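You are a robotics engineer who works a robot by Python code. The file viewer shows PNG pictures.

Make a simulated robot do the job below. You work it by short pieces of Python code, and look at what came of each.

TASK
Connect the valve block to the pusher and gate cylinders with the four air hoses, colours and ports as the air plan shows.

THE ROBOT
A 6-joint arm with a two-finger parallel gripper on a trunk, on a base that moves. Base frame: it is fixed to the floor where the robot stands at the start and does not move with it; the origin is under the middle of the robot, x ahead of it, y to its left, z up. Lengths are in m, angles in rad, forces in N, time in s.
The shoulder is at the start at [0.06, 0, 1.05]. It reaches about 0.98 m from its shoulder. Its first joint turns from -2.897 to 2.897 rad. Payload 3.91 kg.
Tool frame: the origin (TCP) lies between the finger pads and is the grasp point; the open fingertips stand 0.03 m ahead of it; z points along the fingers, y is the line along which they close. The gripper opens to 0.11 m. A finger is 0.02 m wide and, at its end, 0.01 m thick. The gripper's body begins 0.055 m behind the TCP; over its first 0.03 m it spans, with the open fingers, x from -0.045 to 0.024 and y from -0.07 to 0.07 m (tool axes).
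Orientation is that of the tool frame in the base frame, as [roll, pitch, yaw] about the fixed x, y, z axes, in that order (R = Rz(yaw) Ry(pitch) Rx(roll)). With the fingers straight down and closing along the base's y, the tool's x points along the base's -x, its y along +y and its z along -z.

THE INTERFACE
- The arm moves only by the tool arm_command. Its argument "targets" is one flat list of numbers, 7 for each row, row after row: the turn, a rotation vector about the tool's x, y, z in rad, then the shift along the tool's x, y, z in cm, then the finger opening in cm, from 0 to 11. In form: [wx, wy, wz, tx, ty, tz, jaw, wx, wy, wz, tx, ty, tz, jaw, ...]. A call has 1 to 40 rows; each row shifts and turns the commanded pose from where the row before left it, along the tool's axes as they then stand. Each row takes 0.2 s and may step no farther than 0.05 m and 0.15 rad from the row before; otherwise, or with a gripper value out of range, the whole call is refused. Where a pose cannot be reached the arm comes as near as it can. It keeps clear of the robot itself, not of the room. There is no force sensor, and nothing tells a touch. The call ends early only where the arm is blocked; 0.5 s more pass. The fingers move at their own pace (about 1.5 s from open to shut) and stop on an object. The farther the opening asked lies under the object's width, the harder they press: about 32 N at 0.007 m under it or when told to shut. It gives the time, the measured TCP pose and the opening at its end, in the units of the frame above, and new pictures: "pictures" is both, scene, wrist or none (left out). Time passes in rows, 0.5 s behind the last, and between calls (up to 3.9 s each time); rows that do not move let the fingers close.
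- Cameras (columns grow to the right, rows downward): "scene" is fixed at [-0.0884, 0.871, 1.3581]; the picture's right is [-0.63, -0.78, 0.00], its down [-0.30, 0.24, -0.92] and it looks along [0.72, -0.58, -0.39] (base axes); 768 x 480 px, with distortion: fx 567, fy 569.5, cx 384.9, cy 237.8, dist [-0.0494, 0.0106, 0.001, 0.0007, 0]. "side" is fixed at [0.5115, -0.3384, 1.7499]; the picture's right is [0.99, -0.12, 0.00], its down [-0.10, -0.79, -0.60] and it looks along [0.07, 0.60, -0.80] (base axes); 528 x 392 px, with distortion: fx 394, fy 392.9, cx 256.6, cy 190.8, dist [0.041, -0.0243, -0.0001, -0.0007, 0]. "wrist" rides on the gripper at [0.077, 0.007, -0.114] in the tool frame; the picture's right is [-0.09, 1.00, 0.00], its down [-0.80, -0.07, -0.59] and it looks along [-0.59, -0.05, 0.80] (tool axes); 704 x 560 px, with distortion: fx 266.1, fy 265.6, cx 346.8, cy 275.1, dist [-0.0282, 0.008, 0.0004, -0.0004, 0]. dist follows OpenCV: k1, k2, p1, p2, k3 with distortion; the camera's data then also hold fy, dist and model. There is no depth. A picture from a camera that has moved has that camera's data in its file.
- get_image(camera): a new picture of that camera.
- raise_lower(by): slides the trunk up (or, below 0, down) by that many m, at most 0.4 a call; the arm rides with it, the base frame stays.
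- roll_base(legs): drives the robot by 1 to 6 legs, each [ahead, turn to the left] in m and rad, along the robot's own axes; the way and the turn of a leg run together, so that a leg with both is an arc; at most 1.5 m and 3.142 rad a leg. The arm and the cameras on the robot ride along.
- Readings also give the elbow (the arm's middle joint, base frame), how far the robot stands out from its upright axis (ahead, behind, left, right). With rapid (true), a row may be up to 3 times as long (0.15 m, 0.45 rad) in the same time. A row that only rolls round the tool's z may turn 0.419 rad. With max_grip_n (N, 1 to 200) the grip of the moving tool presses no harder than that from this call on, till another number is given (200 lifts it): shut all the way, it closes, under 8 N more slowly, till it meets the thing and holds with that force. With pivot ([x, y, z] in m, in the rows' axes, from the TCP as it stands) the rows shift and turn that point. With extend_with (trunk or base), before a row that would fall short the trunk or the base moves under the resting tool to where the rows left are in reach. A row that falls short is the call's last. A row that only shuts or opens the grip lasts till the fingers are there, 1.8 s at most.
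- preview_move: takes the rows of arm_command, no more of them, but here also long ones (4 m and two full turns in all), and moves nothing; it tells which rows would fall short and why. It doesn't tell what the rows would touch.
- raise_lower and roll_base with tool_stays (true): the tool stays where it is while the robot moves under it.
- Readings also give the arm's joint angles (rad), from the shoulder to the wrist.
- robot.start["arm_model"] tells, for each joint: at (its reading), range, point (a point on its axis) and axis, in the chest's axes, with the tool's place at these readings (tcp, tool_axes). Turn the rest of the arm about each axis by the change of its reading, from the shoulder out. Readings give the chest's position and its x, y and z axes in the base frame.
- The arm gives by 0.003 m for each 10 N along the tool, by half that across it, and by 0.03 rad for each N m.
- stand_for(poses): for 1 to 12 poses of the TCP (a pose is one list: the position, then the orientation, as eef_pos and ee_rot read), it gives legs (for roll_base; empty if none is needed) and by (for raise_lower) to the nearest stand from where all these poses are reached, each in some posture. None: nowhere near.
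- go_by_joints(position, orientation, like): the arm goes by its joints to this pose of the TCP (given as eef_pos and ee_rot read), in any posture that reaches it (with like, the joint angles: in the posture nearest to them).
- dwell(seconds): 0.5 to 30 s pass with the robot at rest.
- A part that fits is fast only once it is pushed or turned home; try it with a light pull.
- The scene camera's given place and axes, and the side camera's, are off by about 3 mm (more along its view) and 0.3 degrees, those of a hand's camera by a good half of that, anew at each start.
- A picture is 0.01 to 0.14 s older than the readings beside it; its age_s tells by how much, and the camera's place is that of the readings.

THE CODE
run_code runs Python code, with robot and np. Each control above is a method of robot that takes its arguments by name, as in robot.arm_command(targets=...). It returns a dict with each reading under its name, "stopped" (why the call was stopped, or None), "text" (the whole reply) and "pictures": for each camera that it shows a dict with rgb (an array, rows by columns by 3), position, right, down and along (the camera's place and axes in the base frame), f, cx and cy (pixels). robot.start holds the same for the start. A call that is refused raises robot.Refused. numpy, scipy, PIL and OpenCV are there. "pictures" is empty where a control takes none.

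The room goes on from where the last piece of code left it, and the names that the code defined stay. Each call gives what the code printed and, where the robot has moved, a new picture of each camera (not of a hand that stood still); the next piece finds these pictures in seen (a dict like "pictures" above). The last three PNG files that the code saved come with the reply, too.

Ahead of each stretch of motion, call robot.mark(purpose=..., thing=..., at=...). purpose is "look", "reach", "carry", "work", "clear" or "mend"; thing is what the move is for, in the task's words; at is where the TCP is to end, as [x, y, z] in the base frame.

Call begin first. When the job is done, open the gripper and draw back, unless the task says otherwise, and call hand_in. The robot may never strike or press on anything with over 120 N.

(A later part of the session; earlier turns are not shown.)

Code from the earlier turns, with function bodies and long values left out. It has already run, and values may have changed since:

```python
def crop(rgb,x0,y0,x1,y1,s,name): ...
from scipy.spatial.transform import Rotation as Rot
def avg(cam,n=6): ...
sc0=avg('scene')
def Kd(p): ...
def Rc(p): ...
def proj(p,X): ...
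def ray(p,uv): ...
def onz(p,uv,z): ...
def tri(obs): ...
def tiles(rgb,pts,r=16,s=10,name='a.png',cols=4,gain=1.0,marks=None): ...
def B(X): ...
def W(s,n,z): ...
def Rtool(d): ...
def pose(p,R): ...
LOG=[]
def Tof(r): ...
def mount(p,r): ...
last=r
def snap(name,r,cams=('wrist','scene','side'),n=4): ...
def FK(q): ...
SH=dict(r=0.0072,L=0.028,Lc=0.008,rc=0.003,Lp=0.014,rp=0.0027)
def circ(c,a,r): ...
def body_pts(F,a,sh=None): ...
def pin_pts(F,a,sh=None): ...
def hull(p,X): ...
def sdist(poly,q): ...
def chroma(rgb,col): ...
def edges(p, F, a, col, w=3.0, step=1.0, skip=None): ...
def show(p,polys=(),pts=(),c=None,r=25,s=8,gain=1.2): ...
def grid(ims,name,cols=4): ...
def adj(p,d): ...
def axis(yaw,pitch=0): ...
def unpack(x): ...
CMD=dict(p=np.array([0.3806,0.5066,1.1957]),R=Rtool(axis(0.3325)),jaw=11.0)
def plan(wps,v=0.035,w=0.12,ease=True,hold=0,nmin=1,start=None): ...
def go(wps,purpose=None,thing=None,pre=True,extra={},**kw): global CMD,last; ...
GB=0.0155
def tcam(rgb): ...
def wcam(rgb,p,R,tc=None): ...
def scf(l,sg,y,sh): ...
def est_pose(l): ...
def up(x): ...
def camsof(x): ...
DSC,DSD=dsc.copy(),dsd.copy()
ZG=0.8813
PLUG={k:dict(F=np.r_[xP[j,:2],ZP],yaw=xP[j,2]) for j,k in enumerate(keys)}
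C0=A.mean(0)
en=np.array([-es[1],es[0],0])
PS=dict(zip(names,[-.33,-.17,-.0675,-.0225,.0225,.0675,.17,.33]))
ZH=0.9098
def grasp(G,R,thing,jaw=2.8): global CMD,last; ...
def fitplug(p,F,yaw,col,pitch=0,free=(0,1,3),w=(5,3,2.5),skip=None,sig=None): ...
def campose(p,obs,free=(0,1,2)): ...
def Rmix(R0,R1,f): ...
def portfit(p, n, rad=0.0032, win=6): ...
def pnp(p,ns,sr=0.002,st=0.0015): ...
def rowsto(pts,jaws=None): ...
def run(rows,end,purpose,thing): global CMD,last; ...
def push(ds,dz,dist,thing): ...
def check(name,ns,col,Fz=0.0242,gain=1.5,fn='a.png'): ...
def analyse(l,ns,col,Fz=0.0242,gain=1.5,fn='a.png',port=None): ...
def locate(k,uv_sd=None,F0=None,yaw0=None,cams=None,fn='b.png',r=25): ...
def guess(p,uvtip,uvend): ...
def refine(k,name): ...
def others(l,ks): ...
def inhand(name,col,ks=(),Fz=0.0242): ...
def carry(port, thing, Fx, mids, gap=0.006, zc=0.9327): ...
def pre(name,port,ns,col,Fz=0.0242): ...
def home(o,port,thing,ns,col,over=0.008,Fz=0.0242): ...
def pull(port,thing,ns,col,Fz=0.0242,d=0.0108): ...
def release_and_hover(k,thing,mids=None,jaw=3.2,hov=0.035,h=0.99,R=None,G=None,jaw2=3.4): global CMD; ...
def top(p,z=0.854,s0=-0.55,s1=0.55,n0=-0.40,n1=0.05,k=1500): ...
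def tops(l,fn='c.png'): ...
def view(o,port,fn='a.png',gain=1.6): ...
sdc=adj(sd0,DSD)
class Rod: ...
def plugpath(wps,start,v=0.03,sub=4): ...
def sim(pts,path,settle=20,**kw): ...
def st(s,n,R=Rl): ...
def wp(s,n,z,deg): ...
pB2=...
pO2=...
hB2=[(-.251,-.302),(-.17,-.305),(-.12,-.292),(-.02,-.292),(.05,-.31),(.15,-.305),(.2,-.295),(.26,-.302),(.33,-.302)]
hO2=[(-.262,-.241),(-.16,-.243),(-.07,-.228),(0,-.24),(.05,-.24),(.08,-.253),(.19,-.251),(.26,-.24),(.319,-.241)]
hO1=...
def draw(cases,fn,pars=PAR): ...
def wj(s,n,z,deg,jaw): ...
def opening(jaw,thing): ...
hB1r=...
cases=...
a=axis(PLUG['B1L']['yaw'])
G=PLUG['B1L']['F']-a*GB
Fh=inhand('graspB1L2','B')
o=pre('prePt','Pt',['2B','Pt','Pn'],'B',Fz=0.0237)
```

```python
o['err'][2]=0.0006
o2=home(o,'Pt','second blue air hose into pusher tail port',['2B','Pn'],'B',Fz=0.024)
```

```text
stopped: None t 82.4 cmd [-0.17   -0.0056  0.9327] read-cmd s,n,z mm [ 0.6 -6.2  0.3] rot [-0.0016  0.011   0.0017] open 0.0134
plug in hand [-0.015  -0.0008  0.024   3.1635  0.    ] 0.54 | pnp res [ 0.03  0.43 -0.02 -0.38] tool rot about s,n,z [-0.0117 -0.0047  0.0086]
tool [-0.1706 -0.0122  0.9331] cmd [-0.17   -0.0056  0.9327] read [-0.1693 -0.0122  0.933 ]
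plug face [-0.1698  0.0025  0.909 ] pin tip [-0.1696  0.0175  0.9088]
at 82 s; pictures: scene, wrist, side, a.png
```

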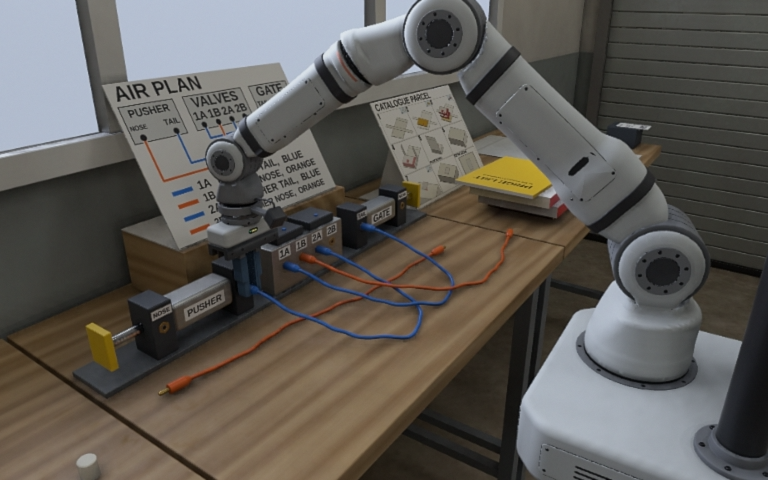

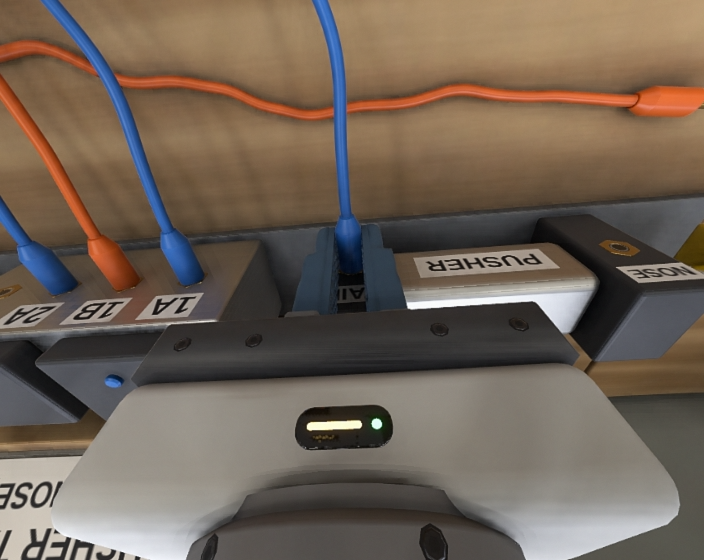

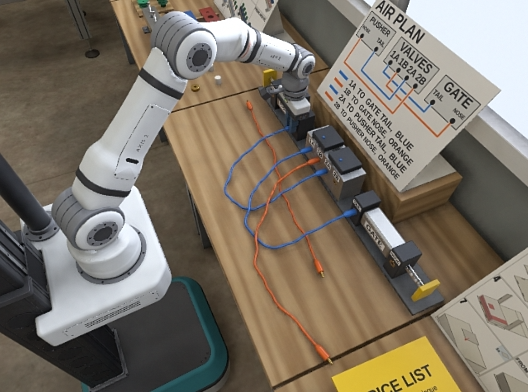

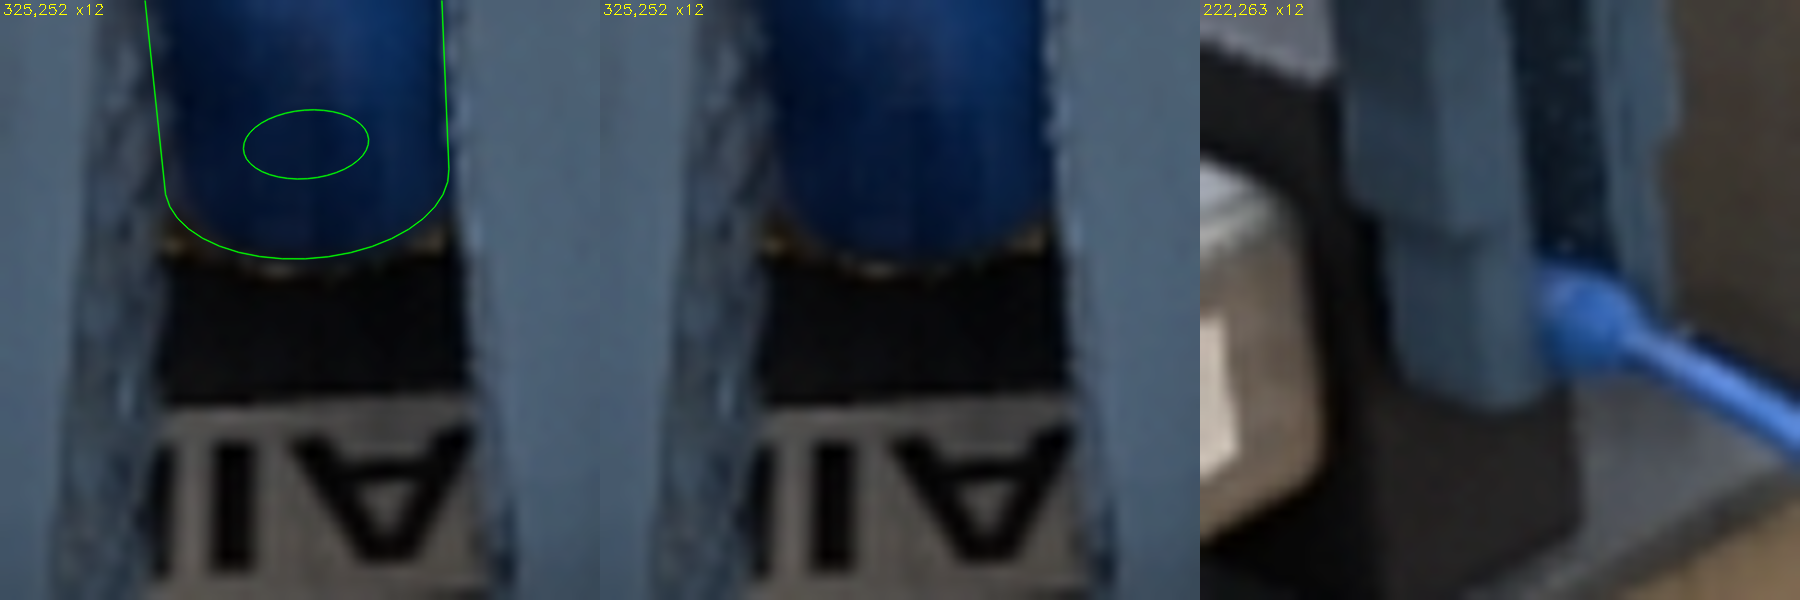

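```python
oin=analyse(LOG[-1],['Pn'],'B',Fz=0.024,fn='tmp.jpg')
o3=pull('Pt','second blue air hose in pusher tail port',['Pn'],'B',Fz=0.024)
scc=adj(sc0,DSC)
for nm,a_,b_ in [('yellow top front',(110.5,332),(263,70.5)),('yellow top back',(91.5,323),(276,67.5)),('cap front left',(148,302),(270.5,81.5)),('cap front right',(170,297),(276,91))]:
    X,e=tri([(scc,a_),(sdc,b_)]);print(nm,B(X),e)
def onn(p,uv,n=0):
    v=ray(p,uv);return B(p['position']+v*((C0+en*n-p['position'])@en)/(v@en))
print(onn(scc,(148.5,308)),onn(scc,(170,297.5)))
l=LOG[-1];locate('O1L',cams=[adj(l['sc'],DSC),adj(l['sd'],DSD)])
```

```text
plug in hand [-0.015  -0.0008  0.024   3.1635  0.    ] 0.54 | pnp res [ 0.01 -0.01] tool rot about s,n,z [-0.0119  0.0001  0.001 ]
tool [-0.1701 -0.0139  0.9327] cmd [-0.17   -0.0056  0.9327] read [-0.1693 -0.0122  0.933 ]
plug face [-0.1693  0.0008  0.9085] pin tip [-0.169   0.0158  0.9084]
stopped: None t 83.3 cmd [-0.17   -0.0164  0.9327] read-cmd s,n,z mm [ 0.5  4.1 -0.1] rot [ 0.0021 -0.0056  0.0007] open 0.0134
plug in hand [-0.0151 -0.0001  0.024   3.1381  0.    ] 0.49 | pnp res [ 0.01 -0.01] tool rot about s,n,z [0.0061 0.001  0.0004]
tool [-0.1697 -0.0147  0.9327] cmd [-0.17   -0.0164  0.9327] read [-0.1689 -0.013   0.933 ]
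plug face [-0.1696  0.0006  0.9088] pin tip [-0.1697  0.0156  0.9089]
yellow top front [-0.4103  0.0017  0.9432] [array([-0.9, -0.8]), array([-0.21,  0.47])]
yellow top back [-0.4109  0.0495  0.9407] [array([-0.67, -0.61]), array([-0.16,  0.36])]
cap front left [-0.3432  0.0009  0.9544] [array([2.65, 2.35]), array([ 0.69, -1.5 ])]
cap front right [-0.3052  0.003   0.9446] [array([2.72, 2.38]), array([ 0.77, -1.58])]
[-0.3482  0.      0.9509] [-0.311  -0.      0.9514]
O1L [0.606  0.6977 0.8575] [-0.3787 -0.0669  0.8575] yaw 1.7595532184570188 rel. bench deg 174.3 rms 0.37413302557482164
at 83 s; pictures: scene, wrist, side, a.png, b.png
```

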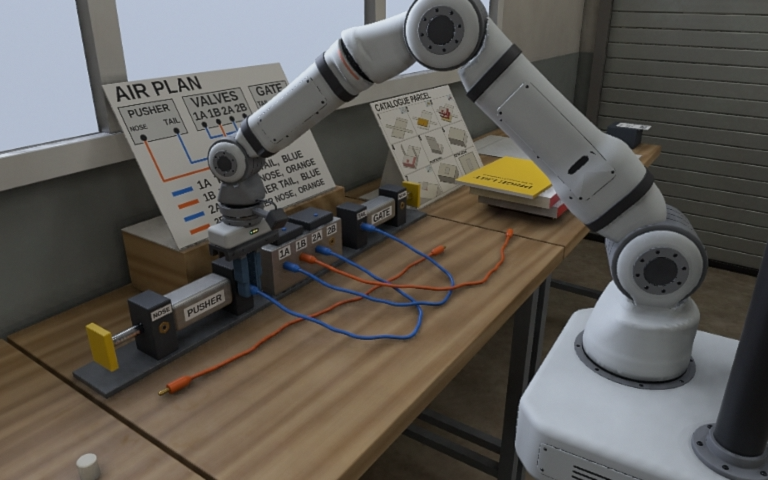

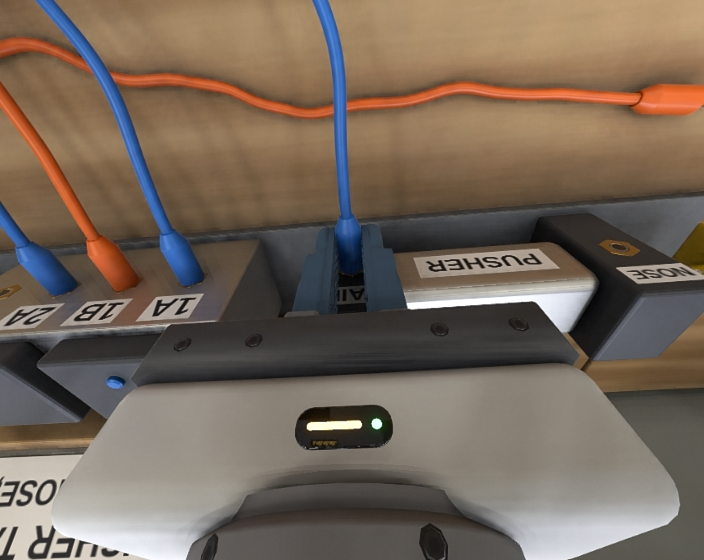

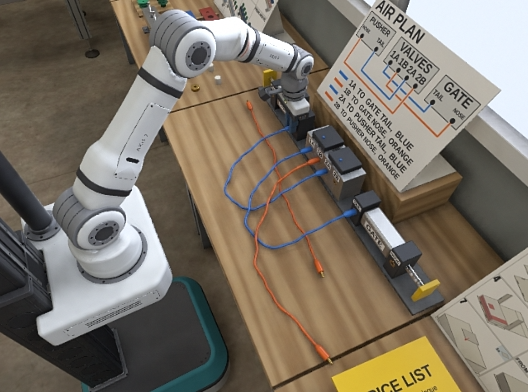

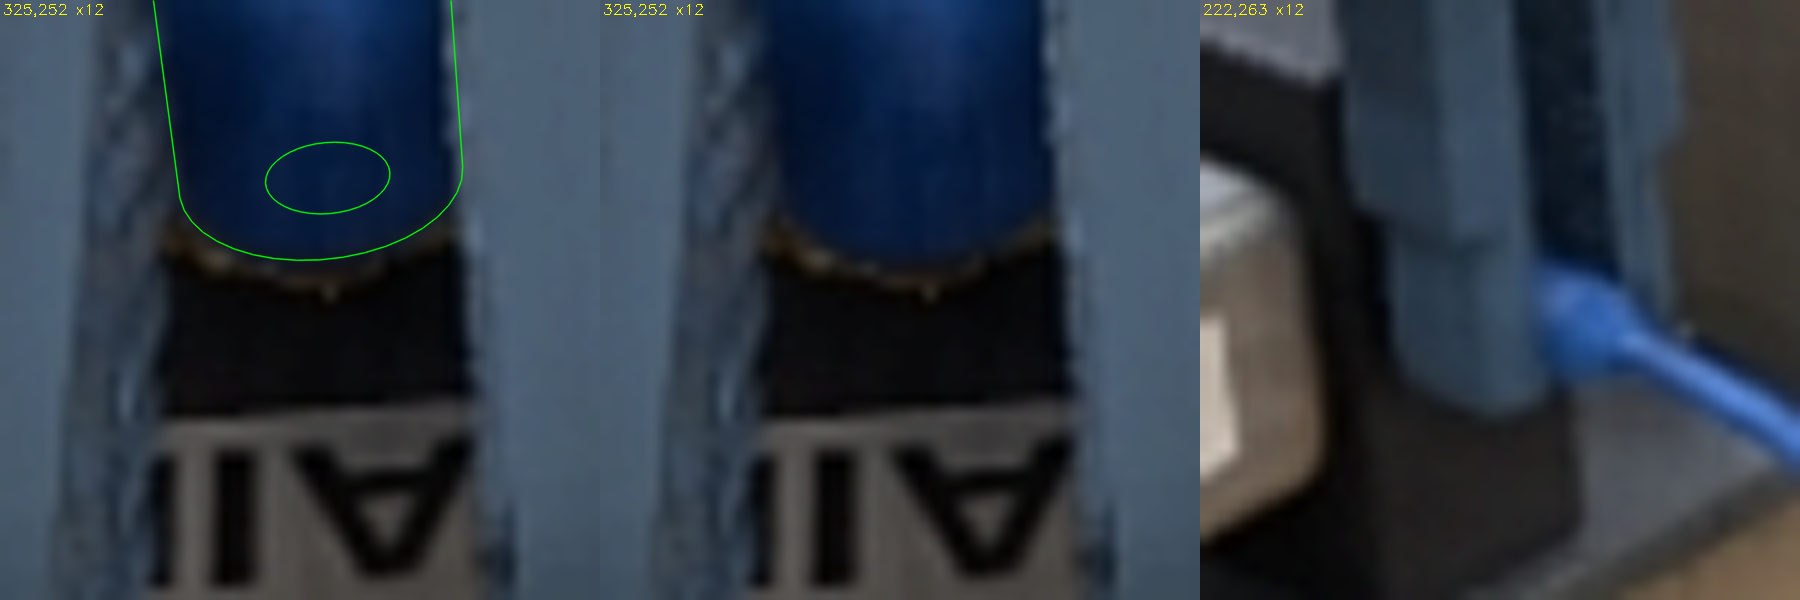

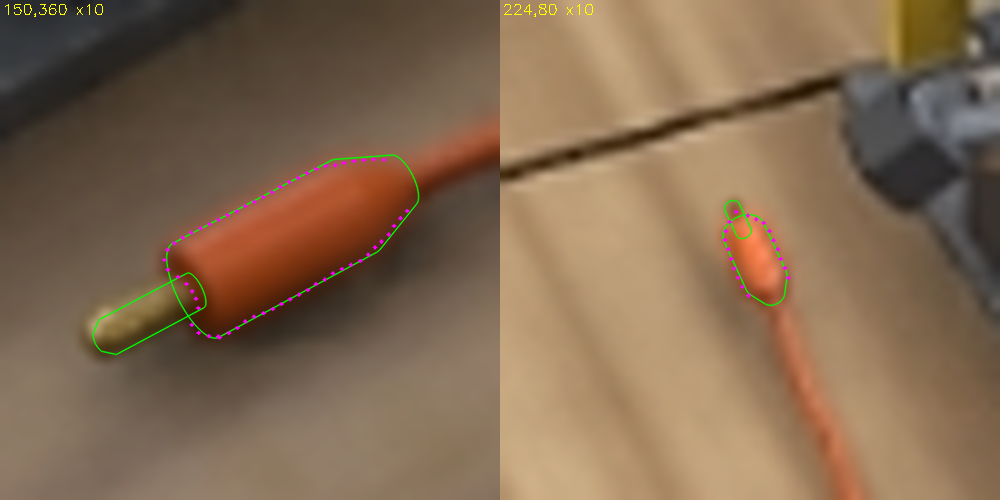

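```python
PAR2=[dict(EI=2e-3,mu=.3,wp=.05,c=.6),dict(EI=1.5e-3,mu=.35,wp=.03,c=.8),dict(EI=3e-3,mu=.25,wp=.1,c=.3),dict(EI=1.5e-3,mu=.3,wp=.1,c=.3)]
for pr in PAR2:
    o_=[]
    for h_,p_ in((hB2,pB2),(hO2,pO2),(hB1r,cases[1][2])):
        x,tr=sim(h_,p_,**pr);o_+=[x[-2,:2],x[:,1].min().round(3)]
    print(pr,*o_)
print('seen .370 -.303 | .412 -.236 -.287 | -.455 -.159 -.21')
s0=st(-.363,-.0685,wp(0,0,0,174)[1]);e_=[wp(-.335,-.055,.937,88),wp(-.33,-.036,.933,90)]
cs_=[('A',hO1,plugpath([wp(-.38,-.075,.91,172),wp(-.45,-.10,.945,130),wp(-.41,-.085,.95,85)]+e_,s0)),
('B',hO1,plugpath([wp(-.38,-.075,.91,172),wp(-.47,-.10,.95,130),wp(-.43,-.08,.95,80)]+e_,s0)),
('C',hO1,plugpath([wp(-.38,-.075,.91,170),wp(-.44,-.09,.945,110),wp(-.40,-.075,.95,75)]+e_,s0)),
('D',hO1,plugpath([wp(-.38,-.075,.91,170),wp(-.46,-.09,.95,100),wp(-.41,-.07,.95,70)]+e_,s0))]
draw(cs_,'c.png',PAR2)
```

```text
{'EI': 0.002, 'mu': 0.3, 'wp': 0.05, 'c': 0.6} [ 0.3731 -0.3149] -0.316 [ 0.4026 -0.2487] -0.29 [-0.4639 -0.1533] -0.206
{'EI': 0.0015, 'mu': 0.35, 'wp': 0.03, 'c': 0.8} [ 0.3708 -0.3096] -0.313 [ 0.3969 -0.2405] -0.285 [-0.4685 -0.1511] -0.197
{'EI': 0.003, 'mu': 0.25, 'wp': 0.1, 'c': 0.3} [ 0.3755 -0.3197] -0.32 [ 0.409  -0.2654] -0.296 [-0.4508 -0.1602] -0.224
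{'EI': 0.0015, 'mu': 0.3, 'wp': 0.1, 'c': 0.3} [ 0.3705 -0.3039] -0.312 [ 0.3883 -0.2375] -0.291 [-0.4614 -0.1537] -0.202
seen .370 -.303 | .412 -.236 -.287 | -.455 -.159 -.21
A 20 rows [([0.136, -0.132], np.float64(0.091)), ([0.146, -0.119], np.float64(0.098)), ([0.116, -0.156], np.float64(0.081)), ([0.127, -0.119], np.float64(0.099))]
B 21 rows [([0.123, -0.136], np.float64(0.065)), ([0.133, -0.119], np.float64(0.072)), ([0.106, -0.17], np.float64(0.053)), ([0.108, -0.118], np.float64(0.073))]
C 21 rows [([0.134, -0.139], np.float64(0.085)), ([0.145, -0.123], np.float64(0.093)), ([0.114, -0.169], np.float64(0.072)), ([0.123, -0.122], np.float64(0.095))]
D 22 rows [([0.121, -0.145], np.float64(0.06)), ([0.131, -0.125], np.float64(0.068)), ([0.105, -0.185], np.float64(0.047)), ([0.102, -0.123], np.float64(0.069))]
at 83 s; pictures: c.png
```

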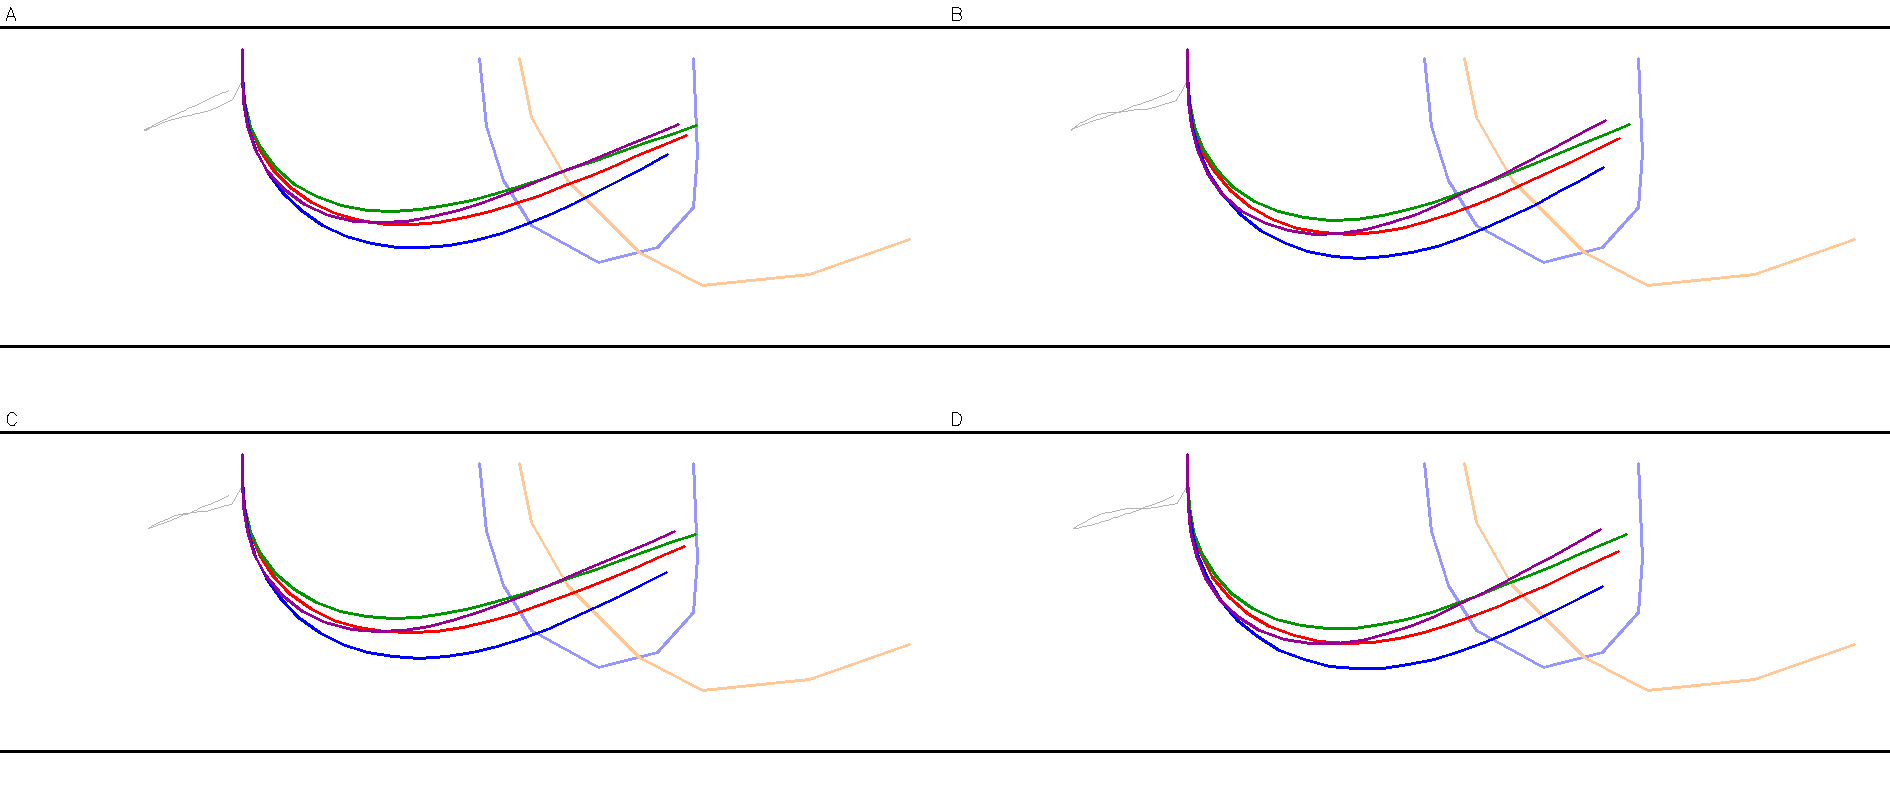

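```python
def leaned(k,deg=7,zc=0.0252):
    a=axis(PLUG[k]['yaw']);R=Rtool(a)
    for sg in(1,-1):
        Rl_=Rot.from_rotvec(a*sg*np.radians(deg)).as_matrix()@R
        if Rl_[:,2]@en>0: break
    return PLUG[k]['F']-a*GB-Rl_[:,2]*zc,Rl_
G,Rg=leaned('O1L');print(B(G),Rg[:,2])
corn=np.array([[x,y,z] for x in(-.045,.024) for y in(-.07,.07) for z in(-.055,-.085)]);print(B(G+corn@Rg.T))
r=release_and_hover('O1L',('second blue air hose in pusher tail port','last orange air hose, left plug'),jaw=3.0,jaw2=2.8,G=G,R=Rg,hov=0.04,mids=[(-0.225,-0.06,0.985,.3),(-0.335,-0.08,0.96,.88)])
l=refine('O1L','hoverO1L')
```

```text
[-0.3636 -0.0715  0.8825] [ 0.1197  0.0229 -0.9925]
[[-0.4022 -0.0046  0.9456]
 [-0.4025 -0.0082  0.9754]
 [-0.4159 -0.1429  0.9286]
 [-0.4163 -0.1465  0.9583]
 [-0.3335 -0.0114  0.9456]
 [-0.3339 -0.015   0.9754]
 [-0.3473 -0.1497  0.9286]
 [-0.3476 -0.1533  0.9583]]
stopped: None t 83.9 cmd [-0.17   -0.0164  0.9327] read-cmd s,n,z mm [ 0.7  0.6 -0.7] rot [-0.0054 -0.0016  0.0007] open 0.0295
preview: every row is in reach
14 rows; stopped: None t 87.3 cmd [0.6011 0.681  0.9222] read-cmd mm [-0.0424 -0.4633 -0.414 ] rot [-0.0003 -0.0035  0.002 ] open 0.029 q [-0.632, 0.775, 0.0, 1.414, -0.115, 0.867, -0.724] chest z 1.0497
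O1L [0.6068 0.6993 0.8575] [-0.3801 -0.0657  0.8575] yaw 1.7382578354683107 rel. bench deg 173.1 rms 0.1389592892563338
change mm [0.7454 1.6373 0.    ] yaw -0.021295382988708145 read-cmd [ 0.9607 -1.8066  0.3641]
at 87 s; pictures: scene, wrist, side, b.png
```

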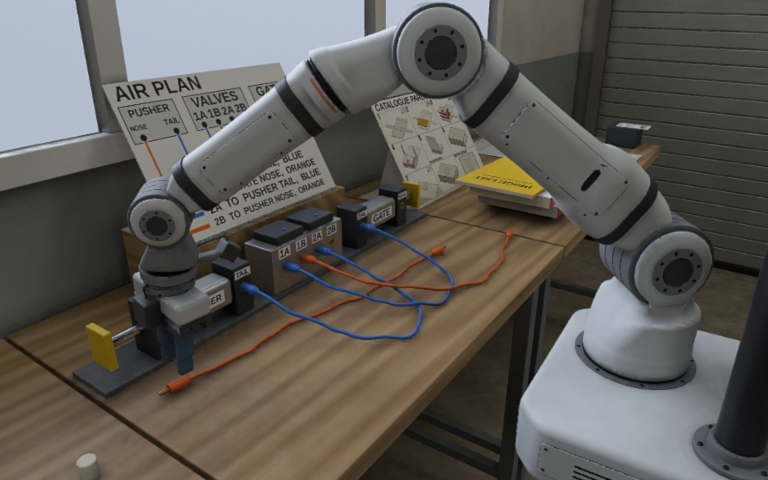

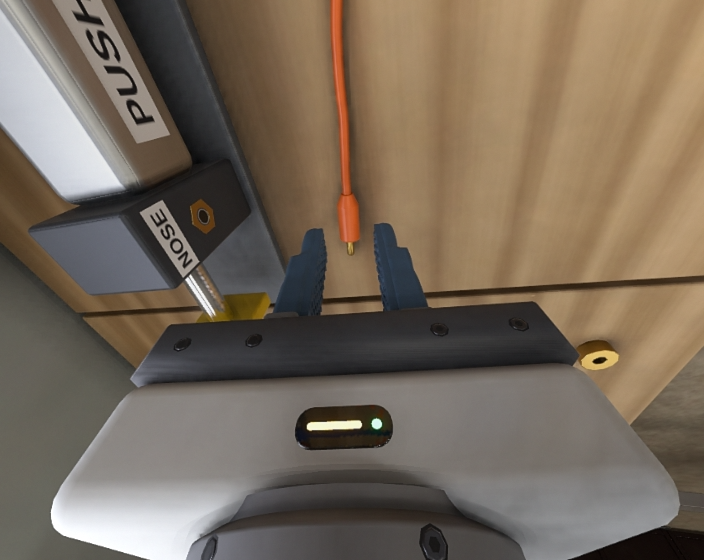

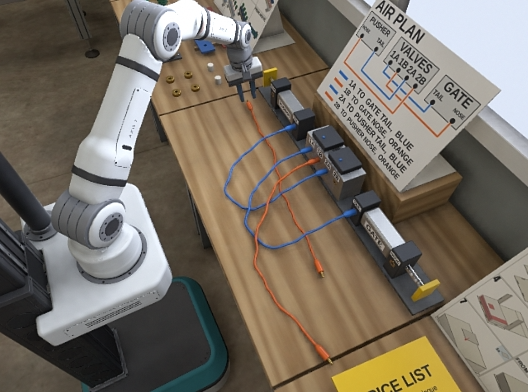

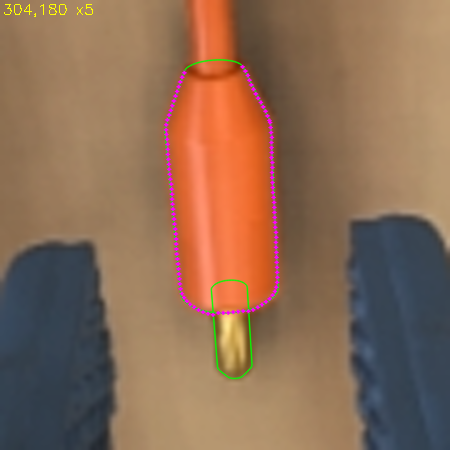

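```python
G,Rg=leaned('O1L',zc=0.025);print(B(G+corn@Rg.T)[[0,4]])
grasp(G,Rg,'last orange air hose, left plug',jaw=2.3)
Fh=inhand('graspO1L','O',Fz=0.0252)
```

```text
[[-0.4022 -0.0029  0.9454]
 [-0.3337 -0.0112  0.9454]]
stopped: None cmd [0.6064 0.6835 0.8823] read-cmd mm [-0.5636 -1.3252 -0.2137] rot [-0.005  -0.0003  0.0013] open 0.0137
in hand [-0.0165 -0.0002  0.0252  3.1415  0.    ] 0.3675217655625125 read-cmd [ 0.7879 -1.7793  0.1575]
at 89 s; pictures: scene, wrist, side, a.png
```

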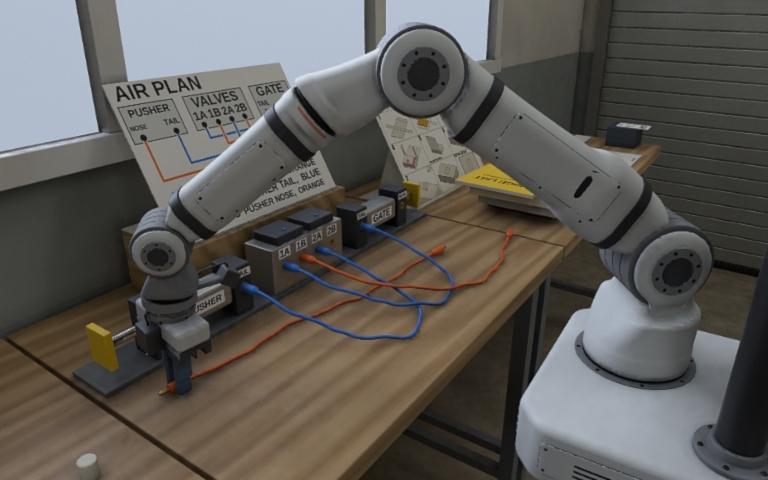

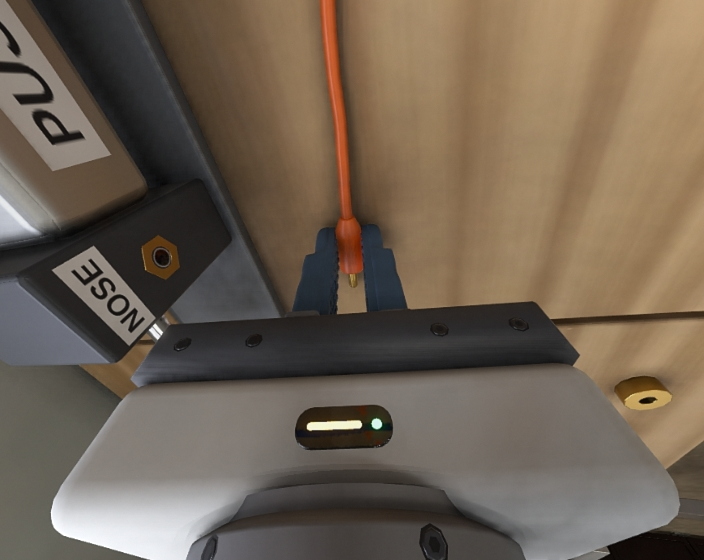

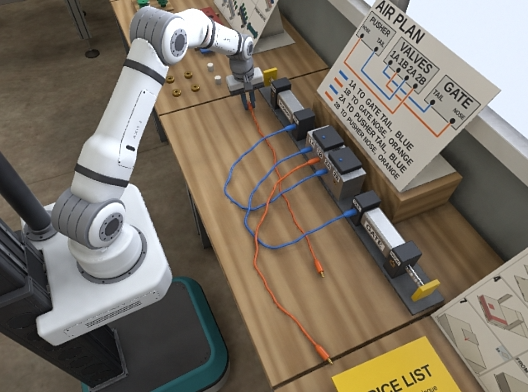

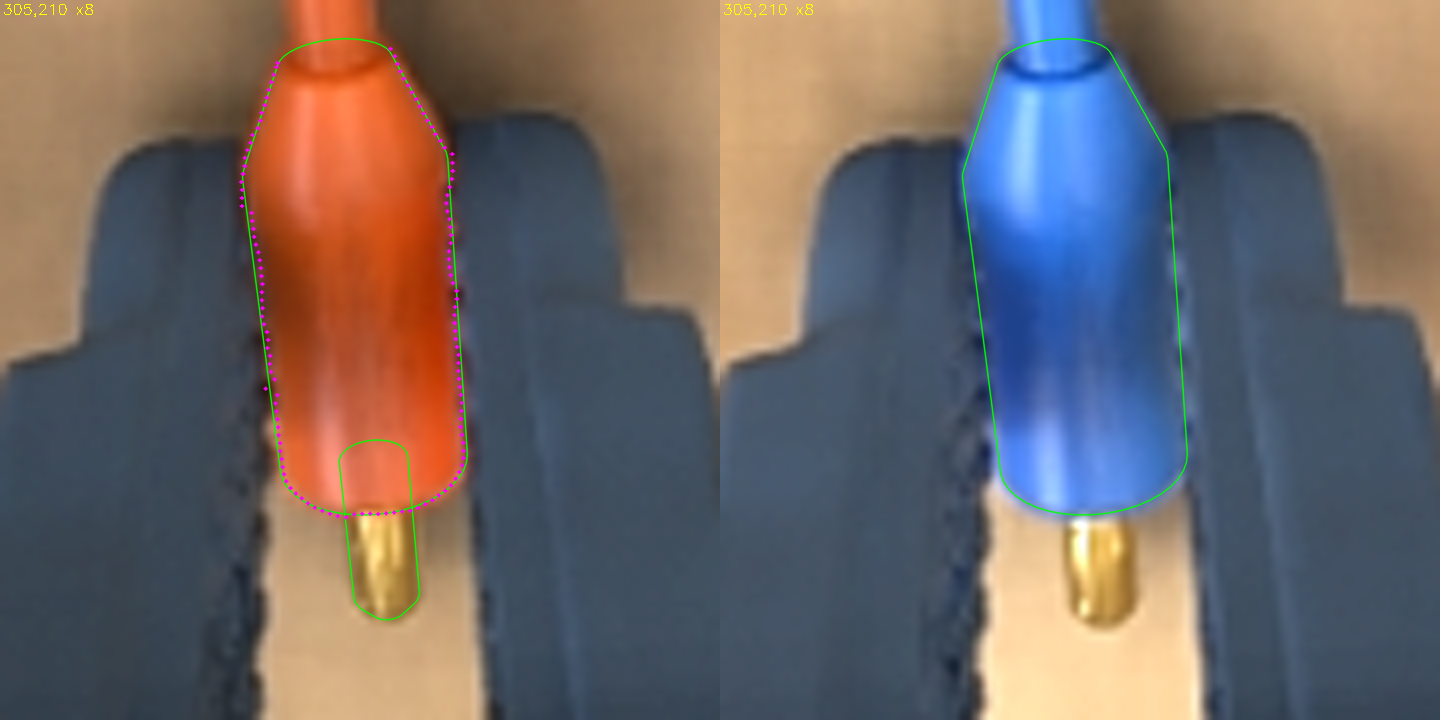

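```python
b0=B(CMD['p'])
w=[(W(b0[0]-0.012,b0[1]-0.008,0.912),Rmix(CMD['R'],wp(0,0,0,165)[1],0.3),0),wp(-.48,-.095,.95,108),wp(-.42,-.072,.95,72),wp(-.337,-.056,.938,87),wp(-.33,-0.021+Fh[0]+0.001,.9338,90)]
rows,end,path=plan(w,v=0.03);pv=robot.preview_move(targets=[float(x) for x in rows.ravel()]);print(pv['text'])
if 'every row is in reach' in pv['text']:
    r=go(w,'carry','last orange air hose to pusher nose port',v=0.03,pre=False)
    o=pre('prePn','Pn',['Pn'],'O',Fz=0.025);tops(o['l'])
```

```text
every row is in reach
22 rows; stopped: None t 94.0 cmd [0.6491 0.6596 0.9338] read-cmd mm [-0.7731 -0.6987  0.1   ] rot [-0.0026 -0.0039 -0.0033] open 0.0137 q [-0.529, 0.833, 0.0, 1.26, -0.007, 1.049, 0.581] chest z 1.0497
plug in hand [-0.0163 -0.0002  0.025   3.1419  0.    ] 0.5 | pnp res [ 0.01 -0.  ] tool rot about s,n,z [ 0.0031 -0.0052 -0.0035]
tool [-0.3298 -0.0372  0.9342] cmd [-0.33   -0.0365  0.9338] read [-0.3286 -0.0373  0.9341]
plug face [-0.3294 -0.0208  0.9092] pin tip [-0.3293 -0.0058  0.9093]
tip error mm s,n,z [ 0.4837 -5.7948 -0.5347]
at 94 s; pictures: scene, wrist, side, a.png, c.png
```

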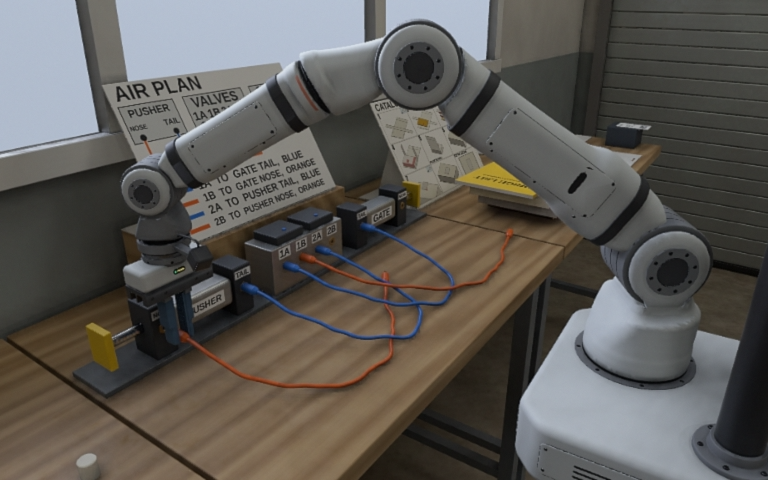

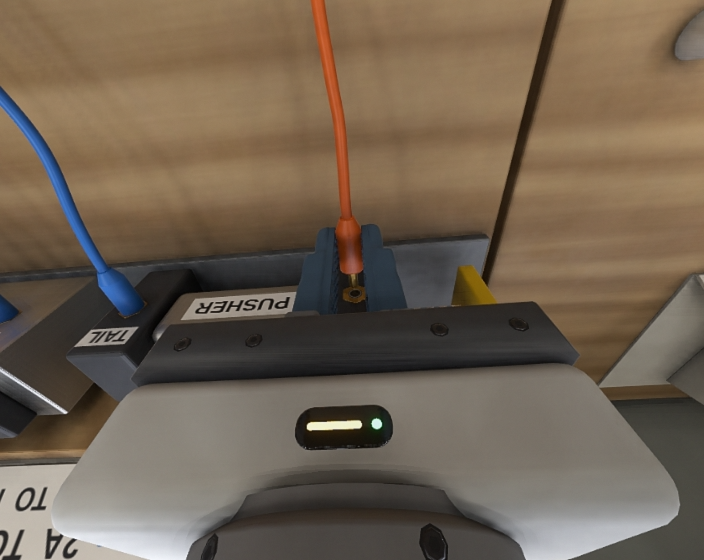

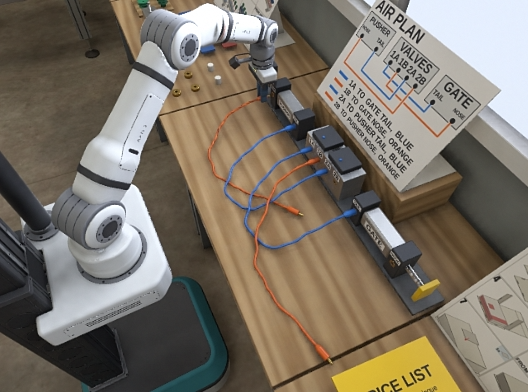

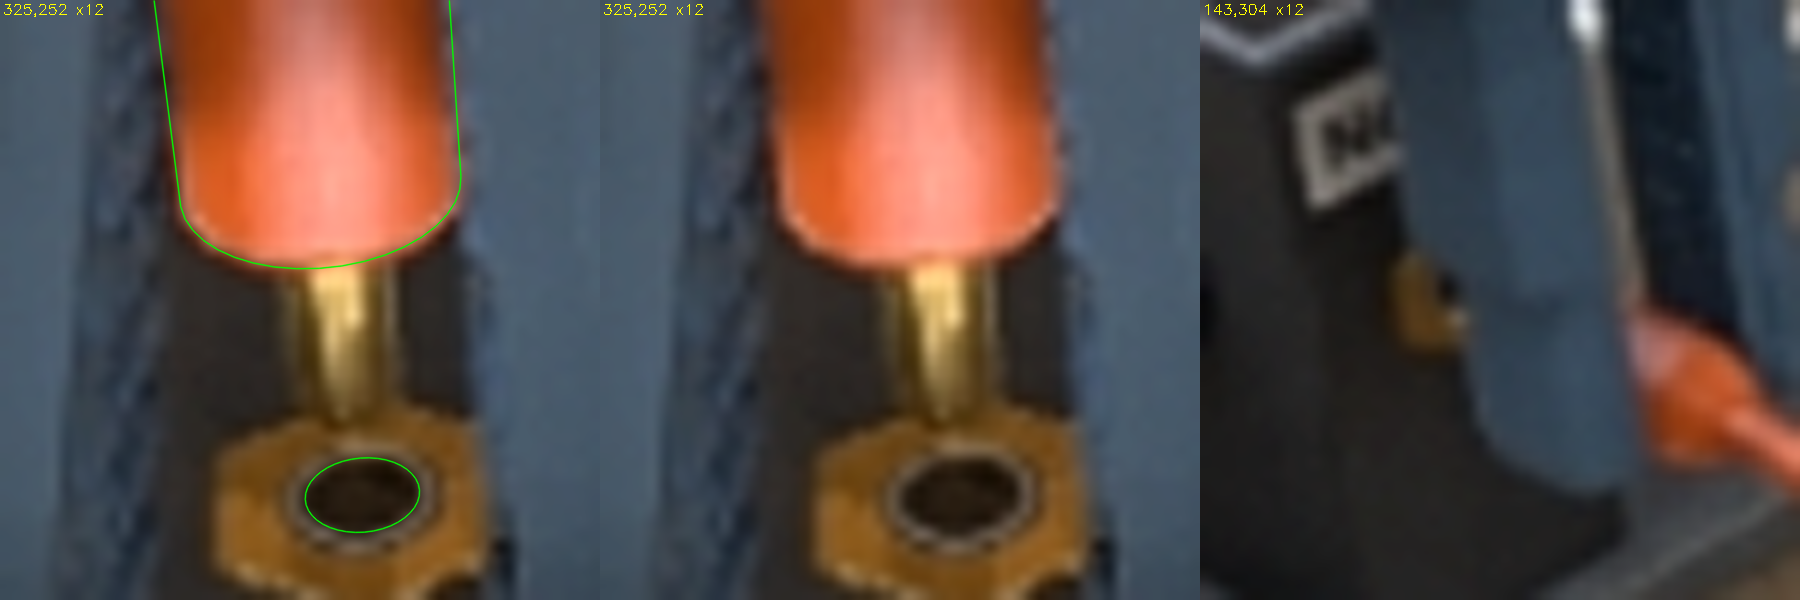

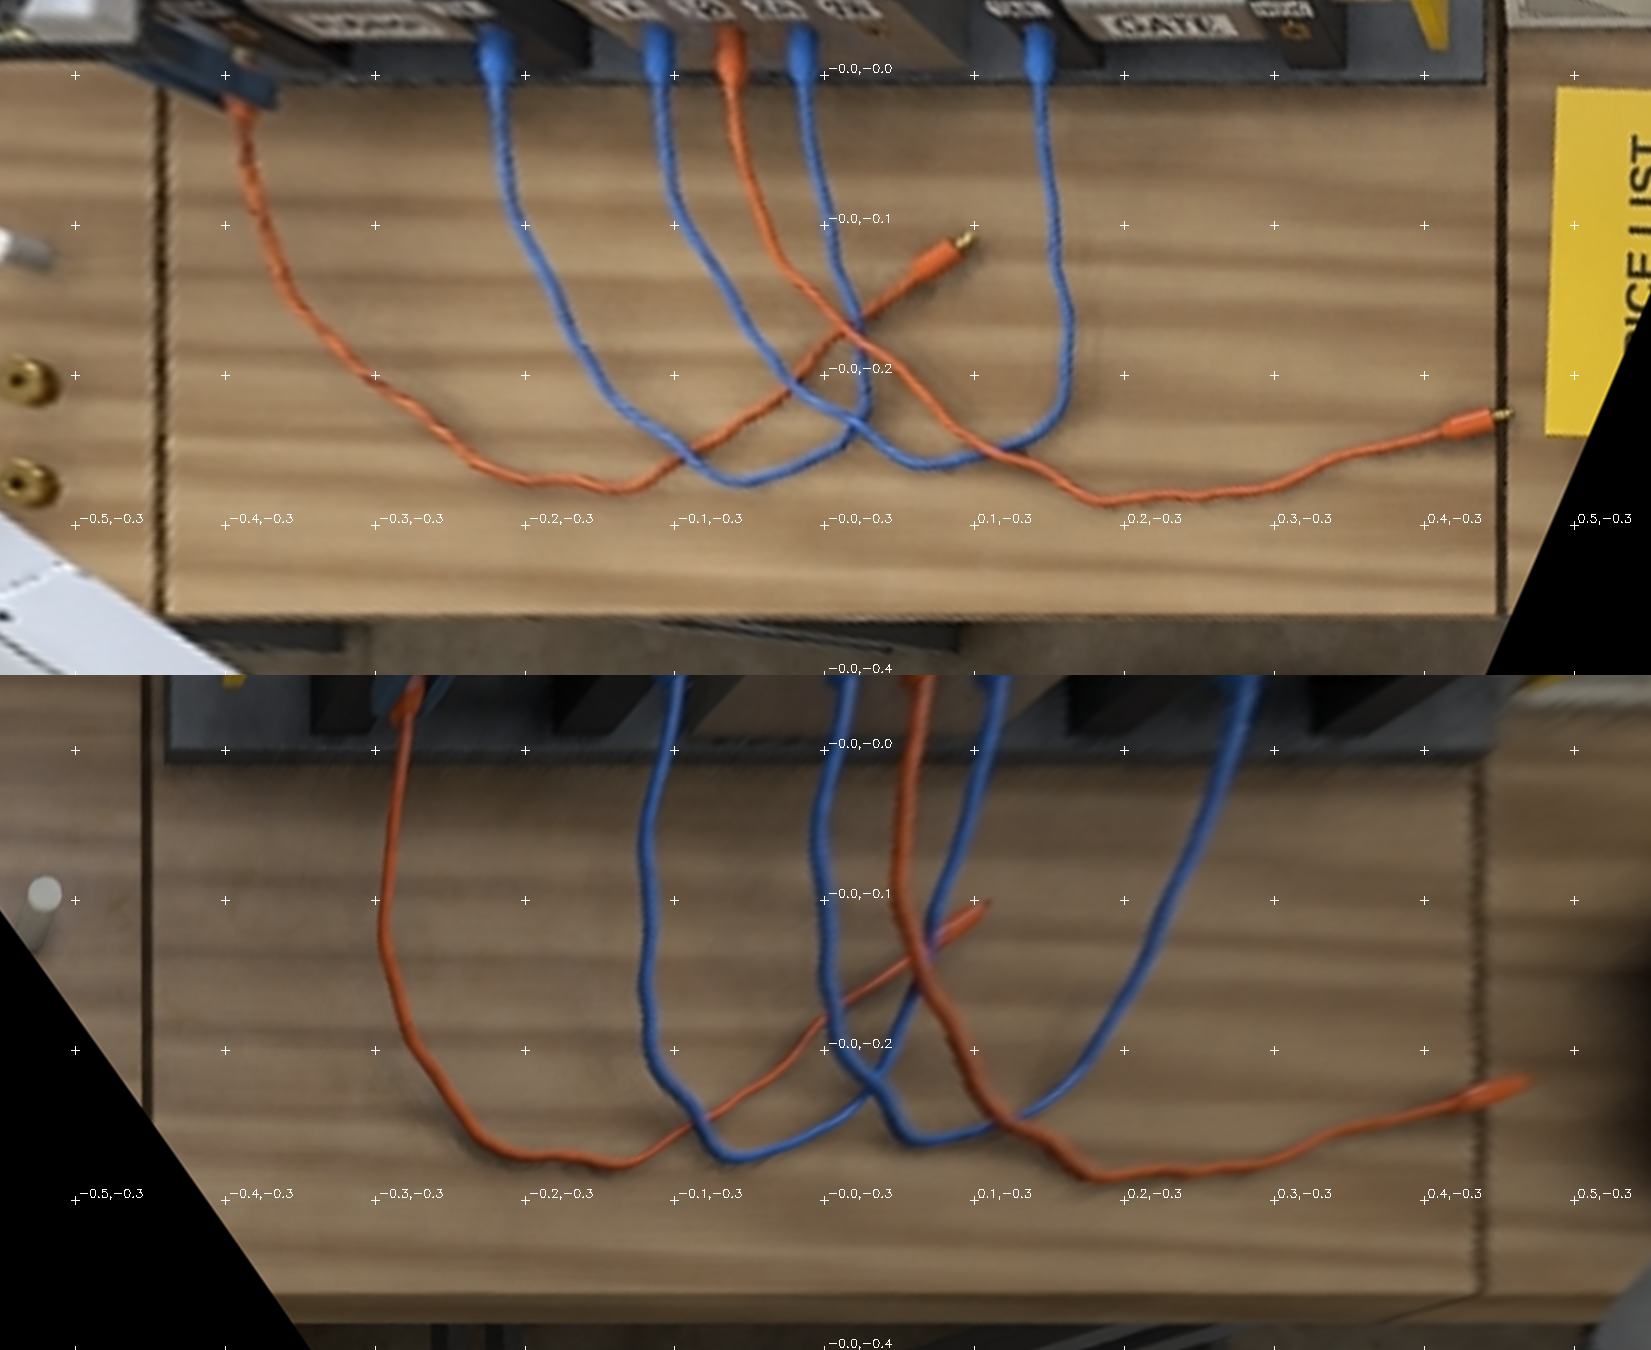

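```python
o['err'][2]=-0.0002
push(-o['err'][0],-o['err'][2],-o['err'][1]+SH['Lp']+0.0005+0.008,'last orange air hose into pusher nose port')
def nolm(name,port,col,Fz):
    l=snap(name,last);pt=tcam(l['wr']['rgb'])
    x_,q,e=fitplug(pt,np.array([-GB,0,Fz]),np.pi,col);F,a=x_[:3],axis(x_[3],x_[4]);t,R=est_pose(l)
    print('in hand',x_,'read',B(t),'cmd',B(CMD['p']),'face by reading',B(t+R@F))
    ref=[m_ for m_ in LOG if m_['name']=='inPt'][0]
    sc=adj(l['sc'],DSC)
    grid([show(pt,[],[],(350,277),r=25,s=12,gain=2.),show(tcam(ref['wr']['rgb']),[],[],(350,277),r=25,s=12,gain=2.),show(sc,[],[],proj(sc,W(PS[port],-0.01,ZH))[0],r=25,s=12,gain=1.8)],'a.png',3)
    return l
lin=nolm('inPn','Pn','O',0.025)
```

```text
stopped: None t 96.3 cmd [-0.3305 -0.0072  0.934 ] read-cmd s,n,z mm [-0.4 -8.   1.4] rot [-0.0129  0.0098 -0.0042] open 0.0137
in hand [-0.0163 -0.0005  0.025   3.1557  0.    ] read [-0.3298 -0.0149  0.9357] cmd [-0.3305 -0.0072  0.934 ] face by reading [-0.3289  0.0011  0.9105]
at 96 s; pictures: scene, wrist, side, a.png
```

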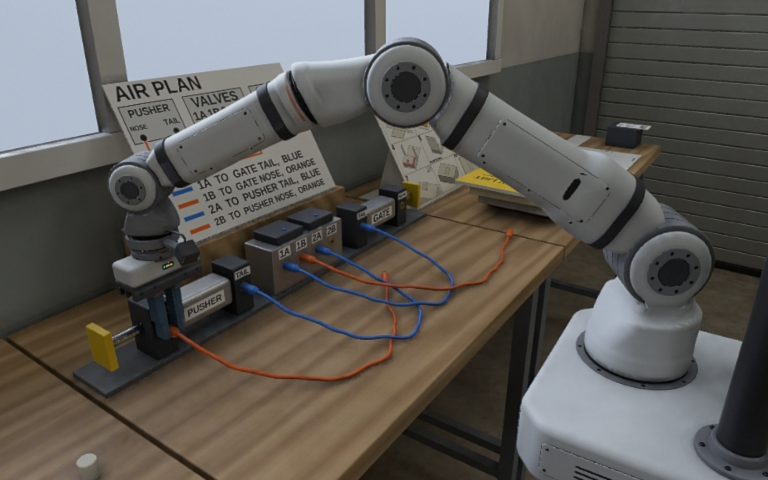

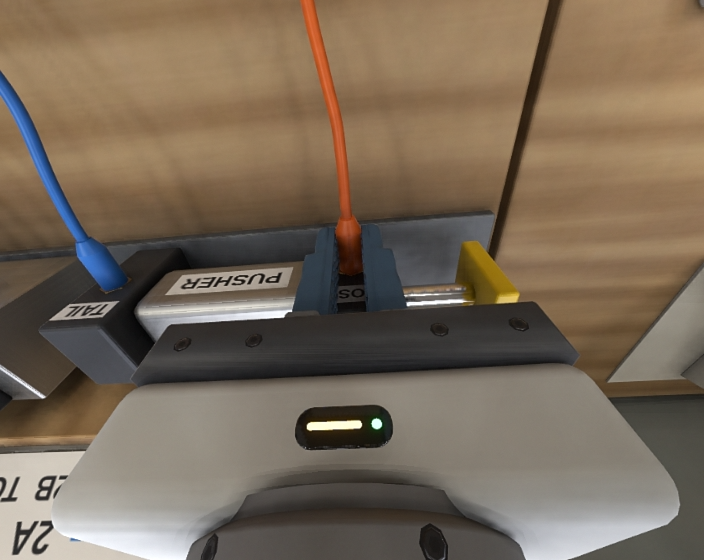

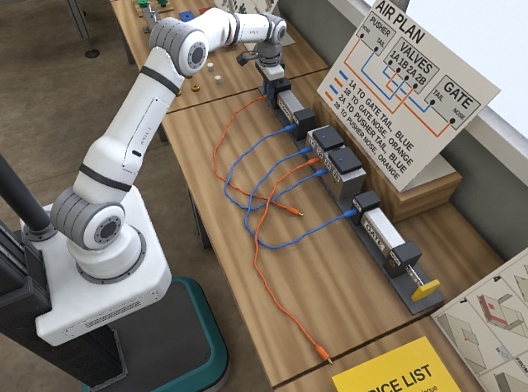

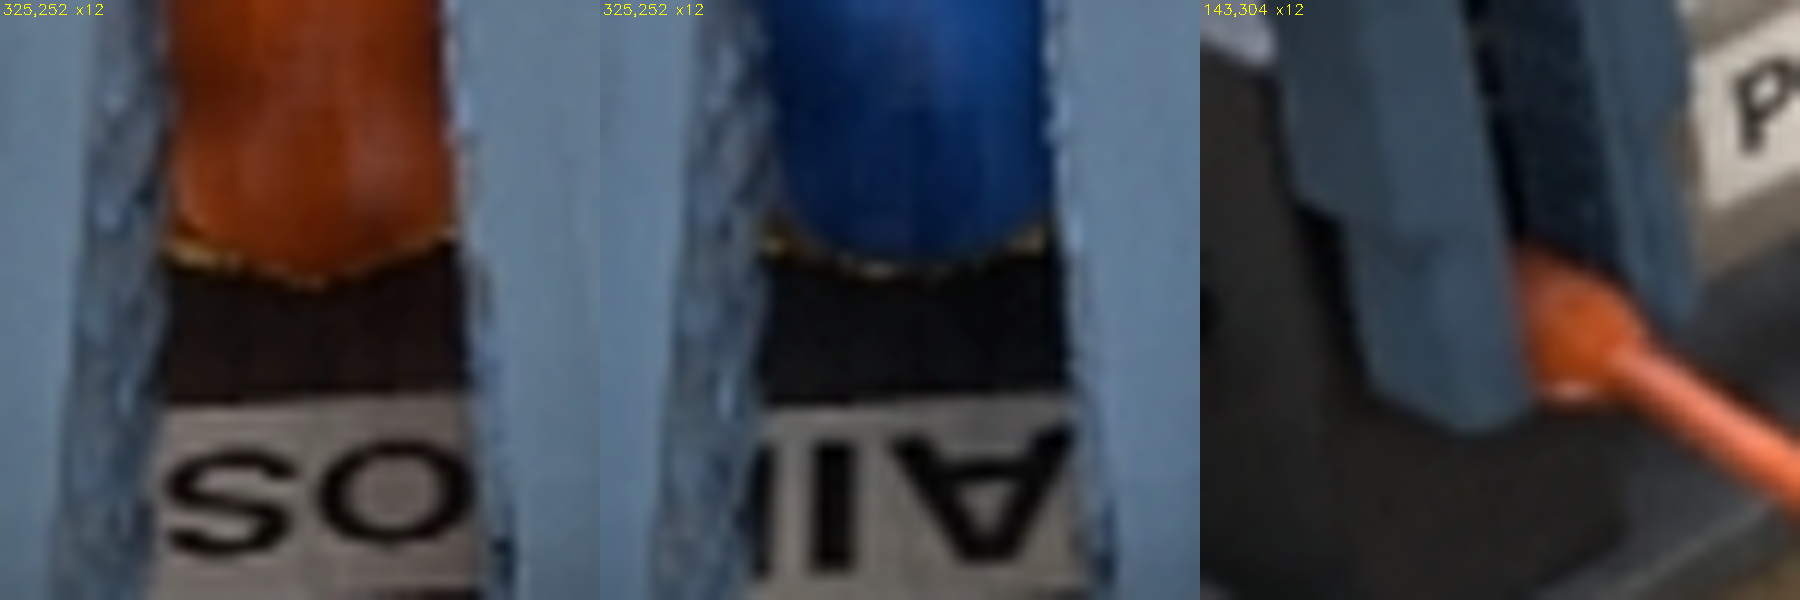

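```python
def pull2(port,thing,col,Fz):
    p0=CMD['p'];run(*rowsto([p0-en*.004,p0-en*.008,p0-en*.0108]),'work',thing+', light pull');return nolm('pull'+port,port,col,Fz)
l=pull2('Pn','last orange air hose in pusher nose port','O',0.025)
sd=adj(l['sd'],DSD);F0,y0=guess(sd,(302,215),(286,208));locate('O1R',F0=F0,yaw0=y0,cams=[sd])
F0,y0=guess(sd,(332,363),(315,344));locate('O2R',F0=F0,yaw0=y0,cams=[sd],fn='c.png')
```

```text
stopped: None t 97.2 cmd [-0.3305 -0.018   0.934 ] read-cmd s,n,z mm [-0.3  2.2  0.9] rot [ 0.0025 -0.0066 -0.0063] open 0.0137
in hand [-0.0164 -0.0005  0.025   3.1549  0.    ] read [-0.3298 -0.0155  0.9355] cmd [-0.3305 -0.018   0.934 ] face by reading [-0.3293  0.0011  0.9106]
O1R [0.6914 0.2353 0.8575] [ 0.0889 -0.1164  0.8575] yaw -0.6467813322939346 rel. bench deg 36.4 rms 0.18547388749184993
O2R [ 0.6851 -0.1379  0.8575] [ 0.4449 -0.2283  0.8575] yaw -0.9797585497659679 rel. bench deg 17.4 rms 0.35376953970595215
at 97 s; pictures: scene, wrist, side, a.png, b.png, c.png
```

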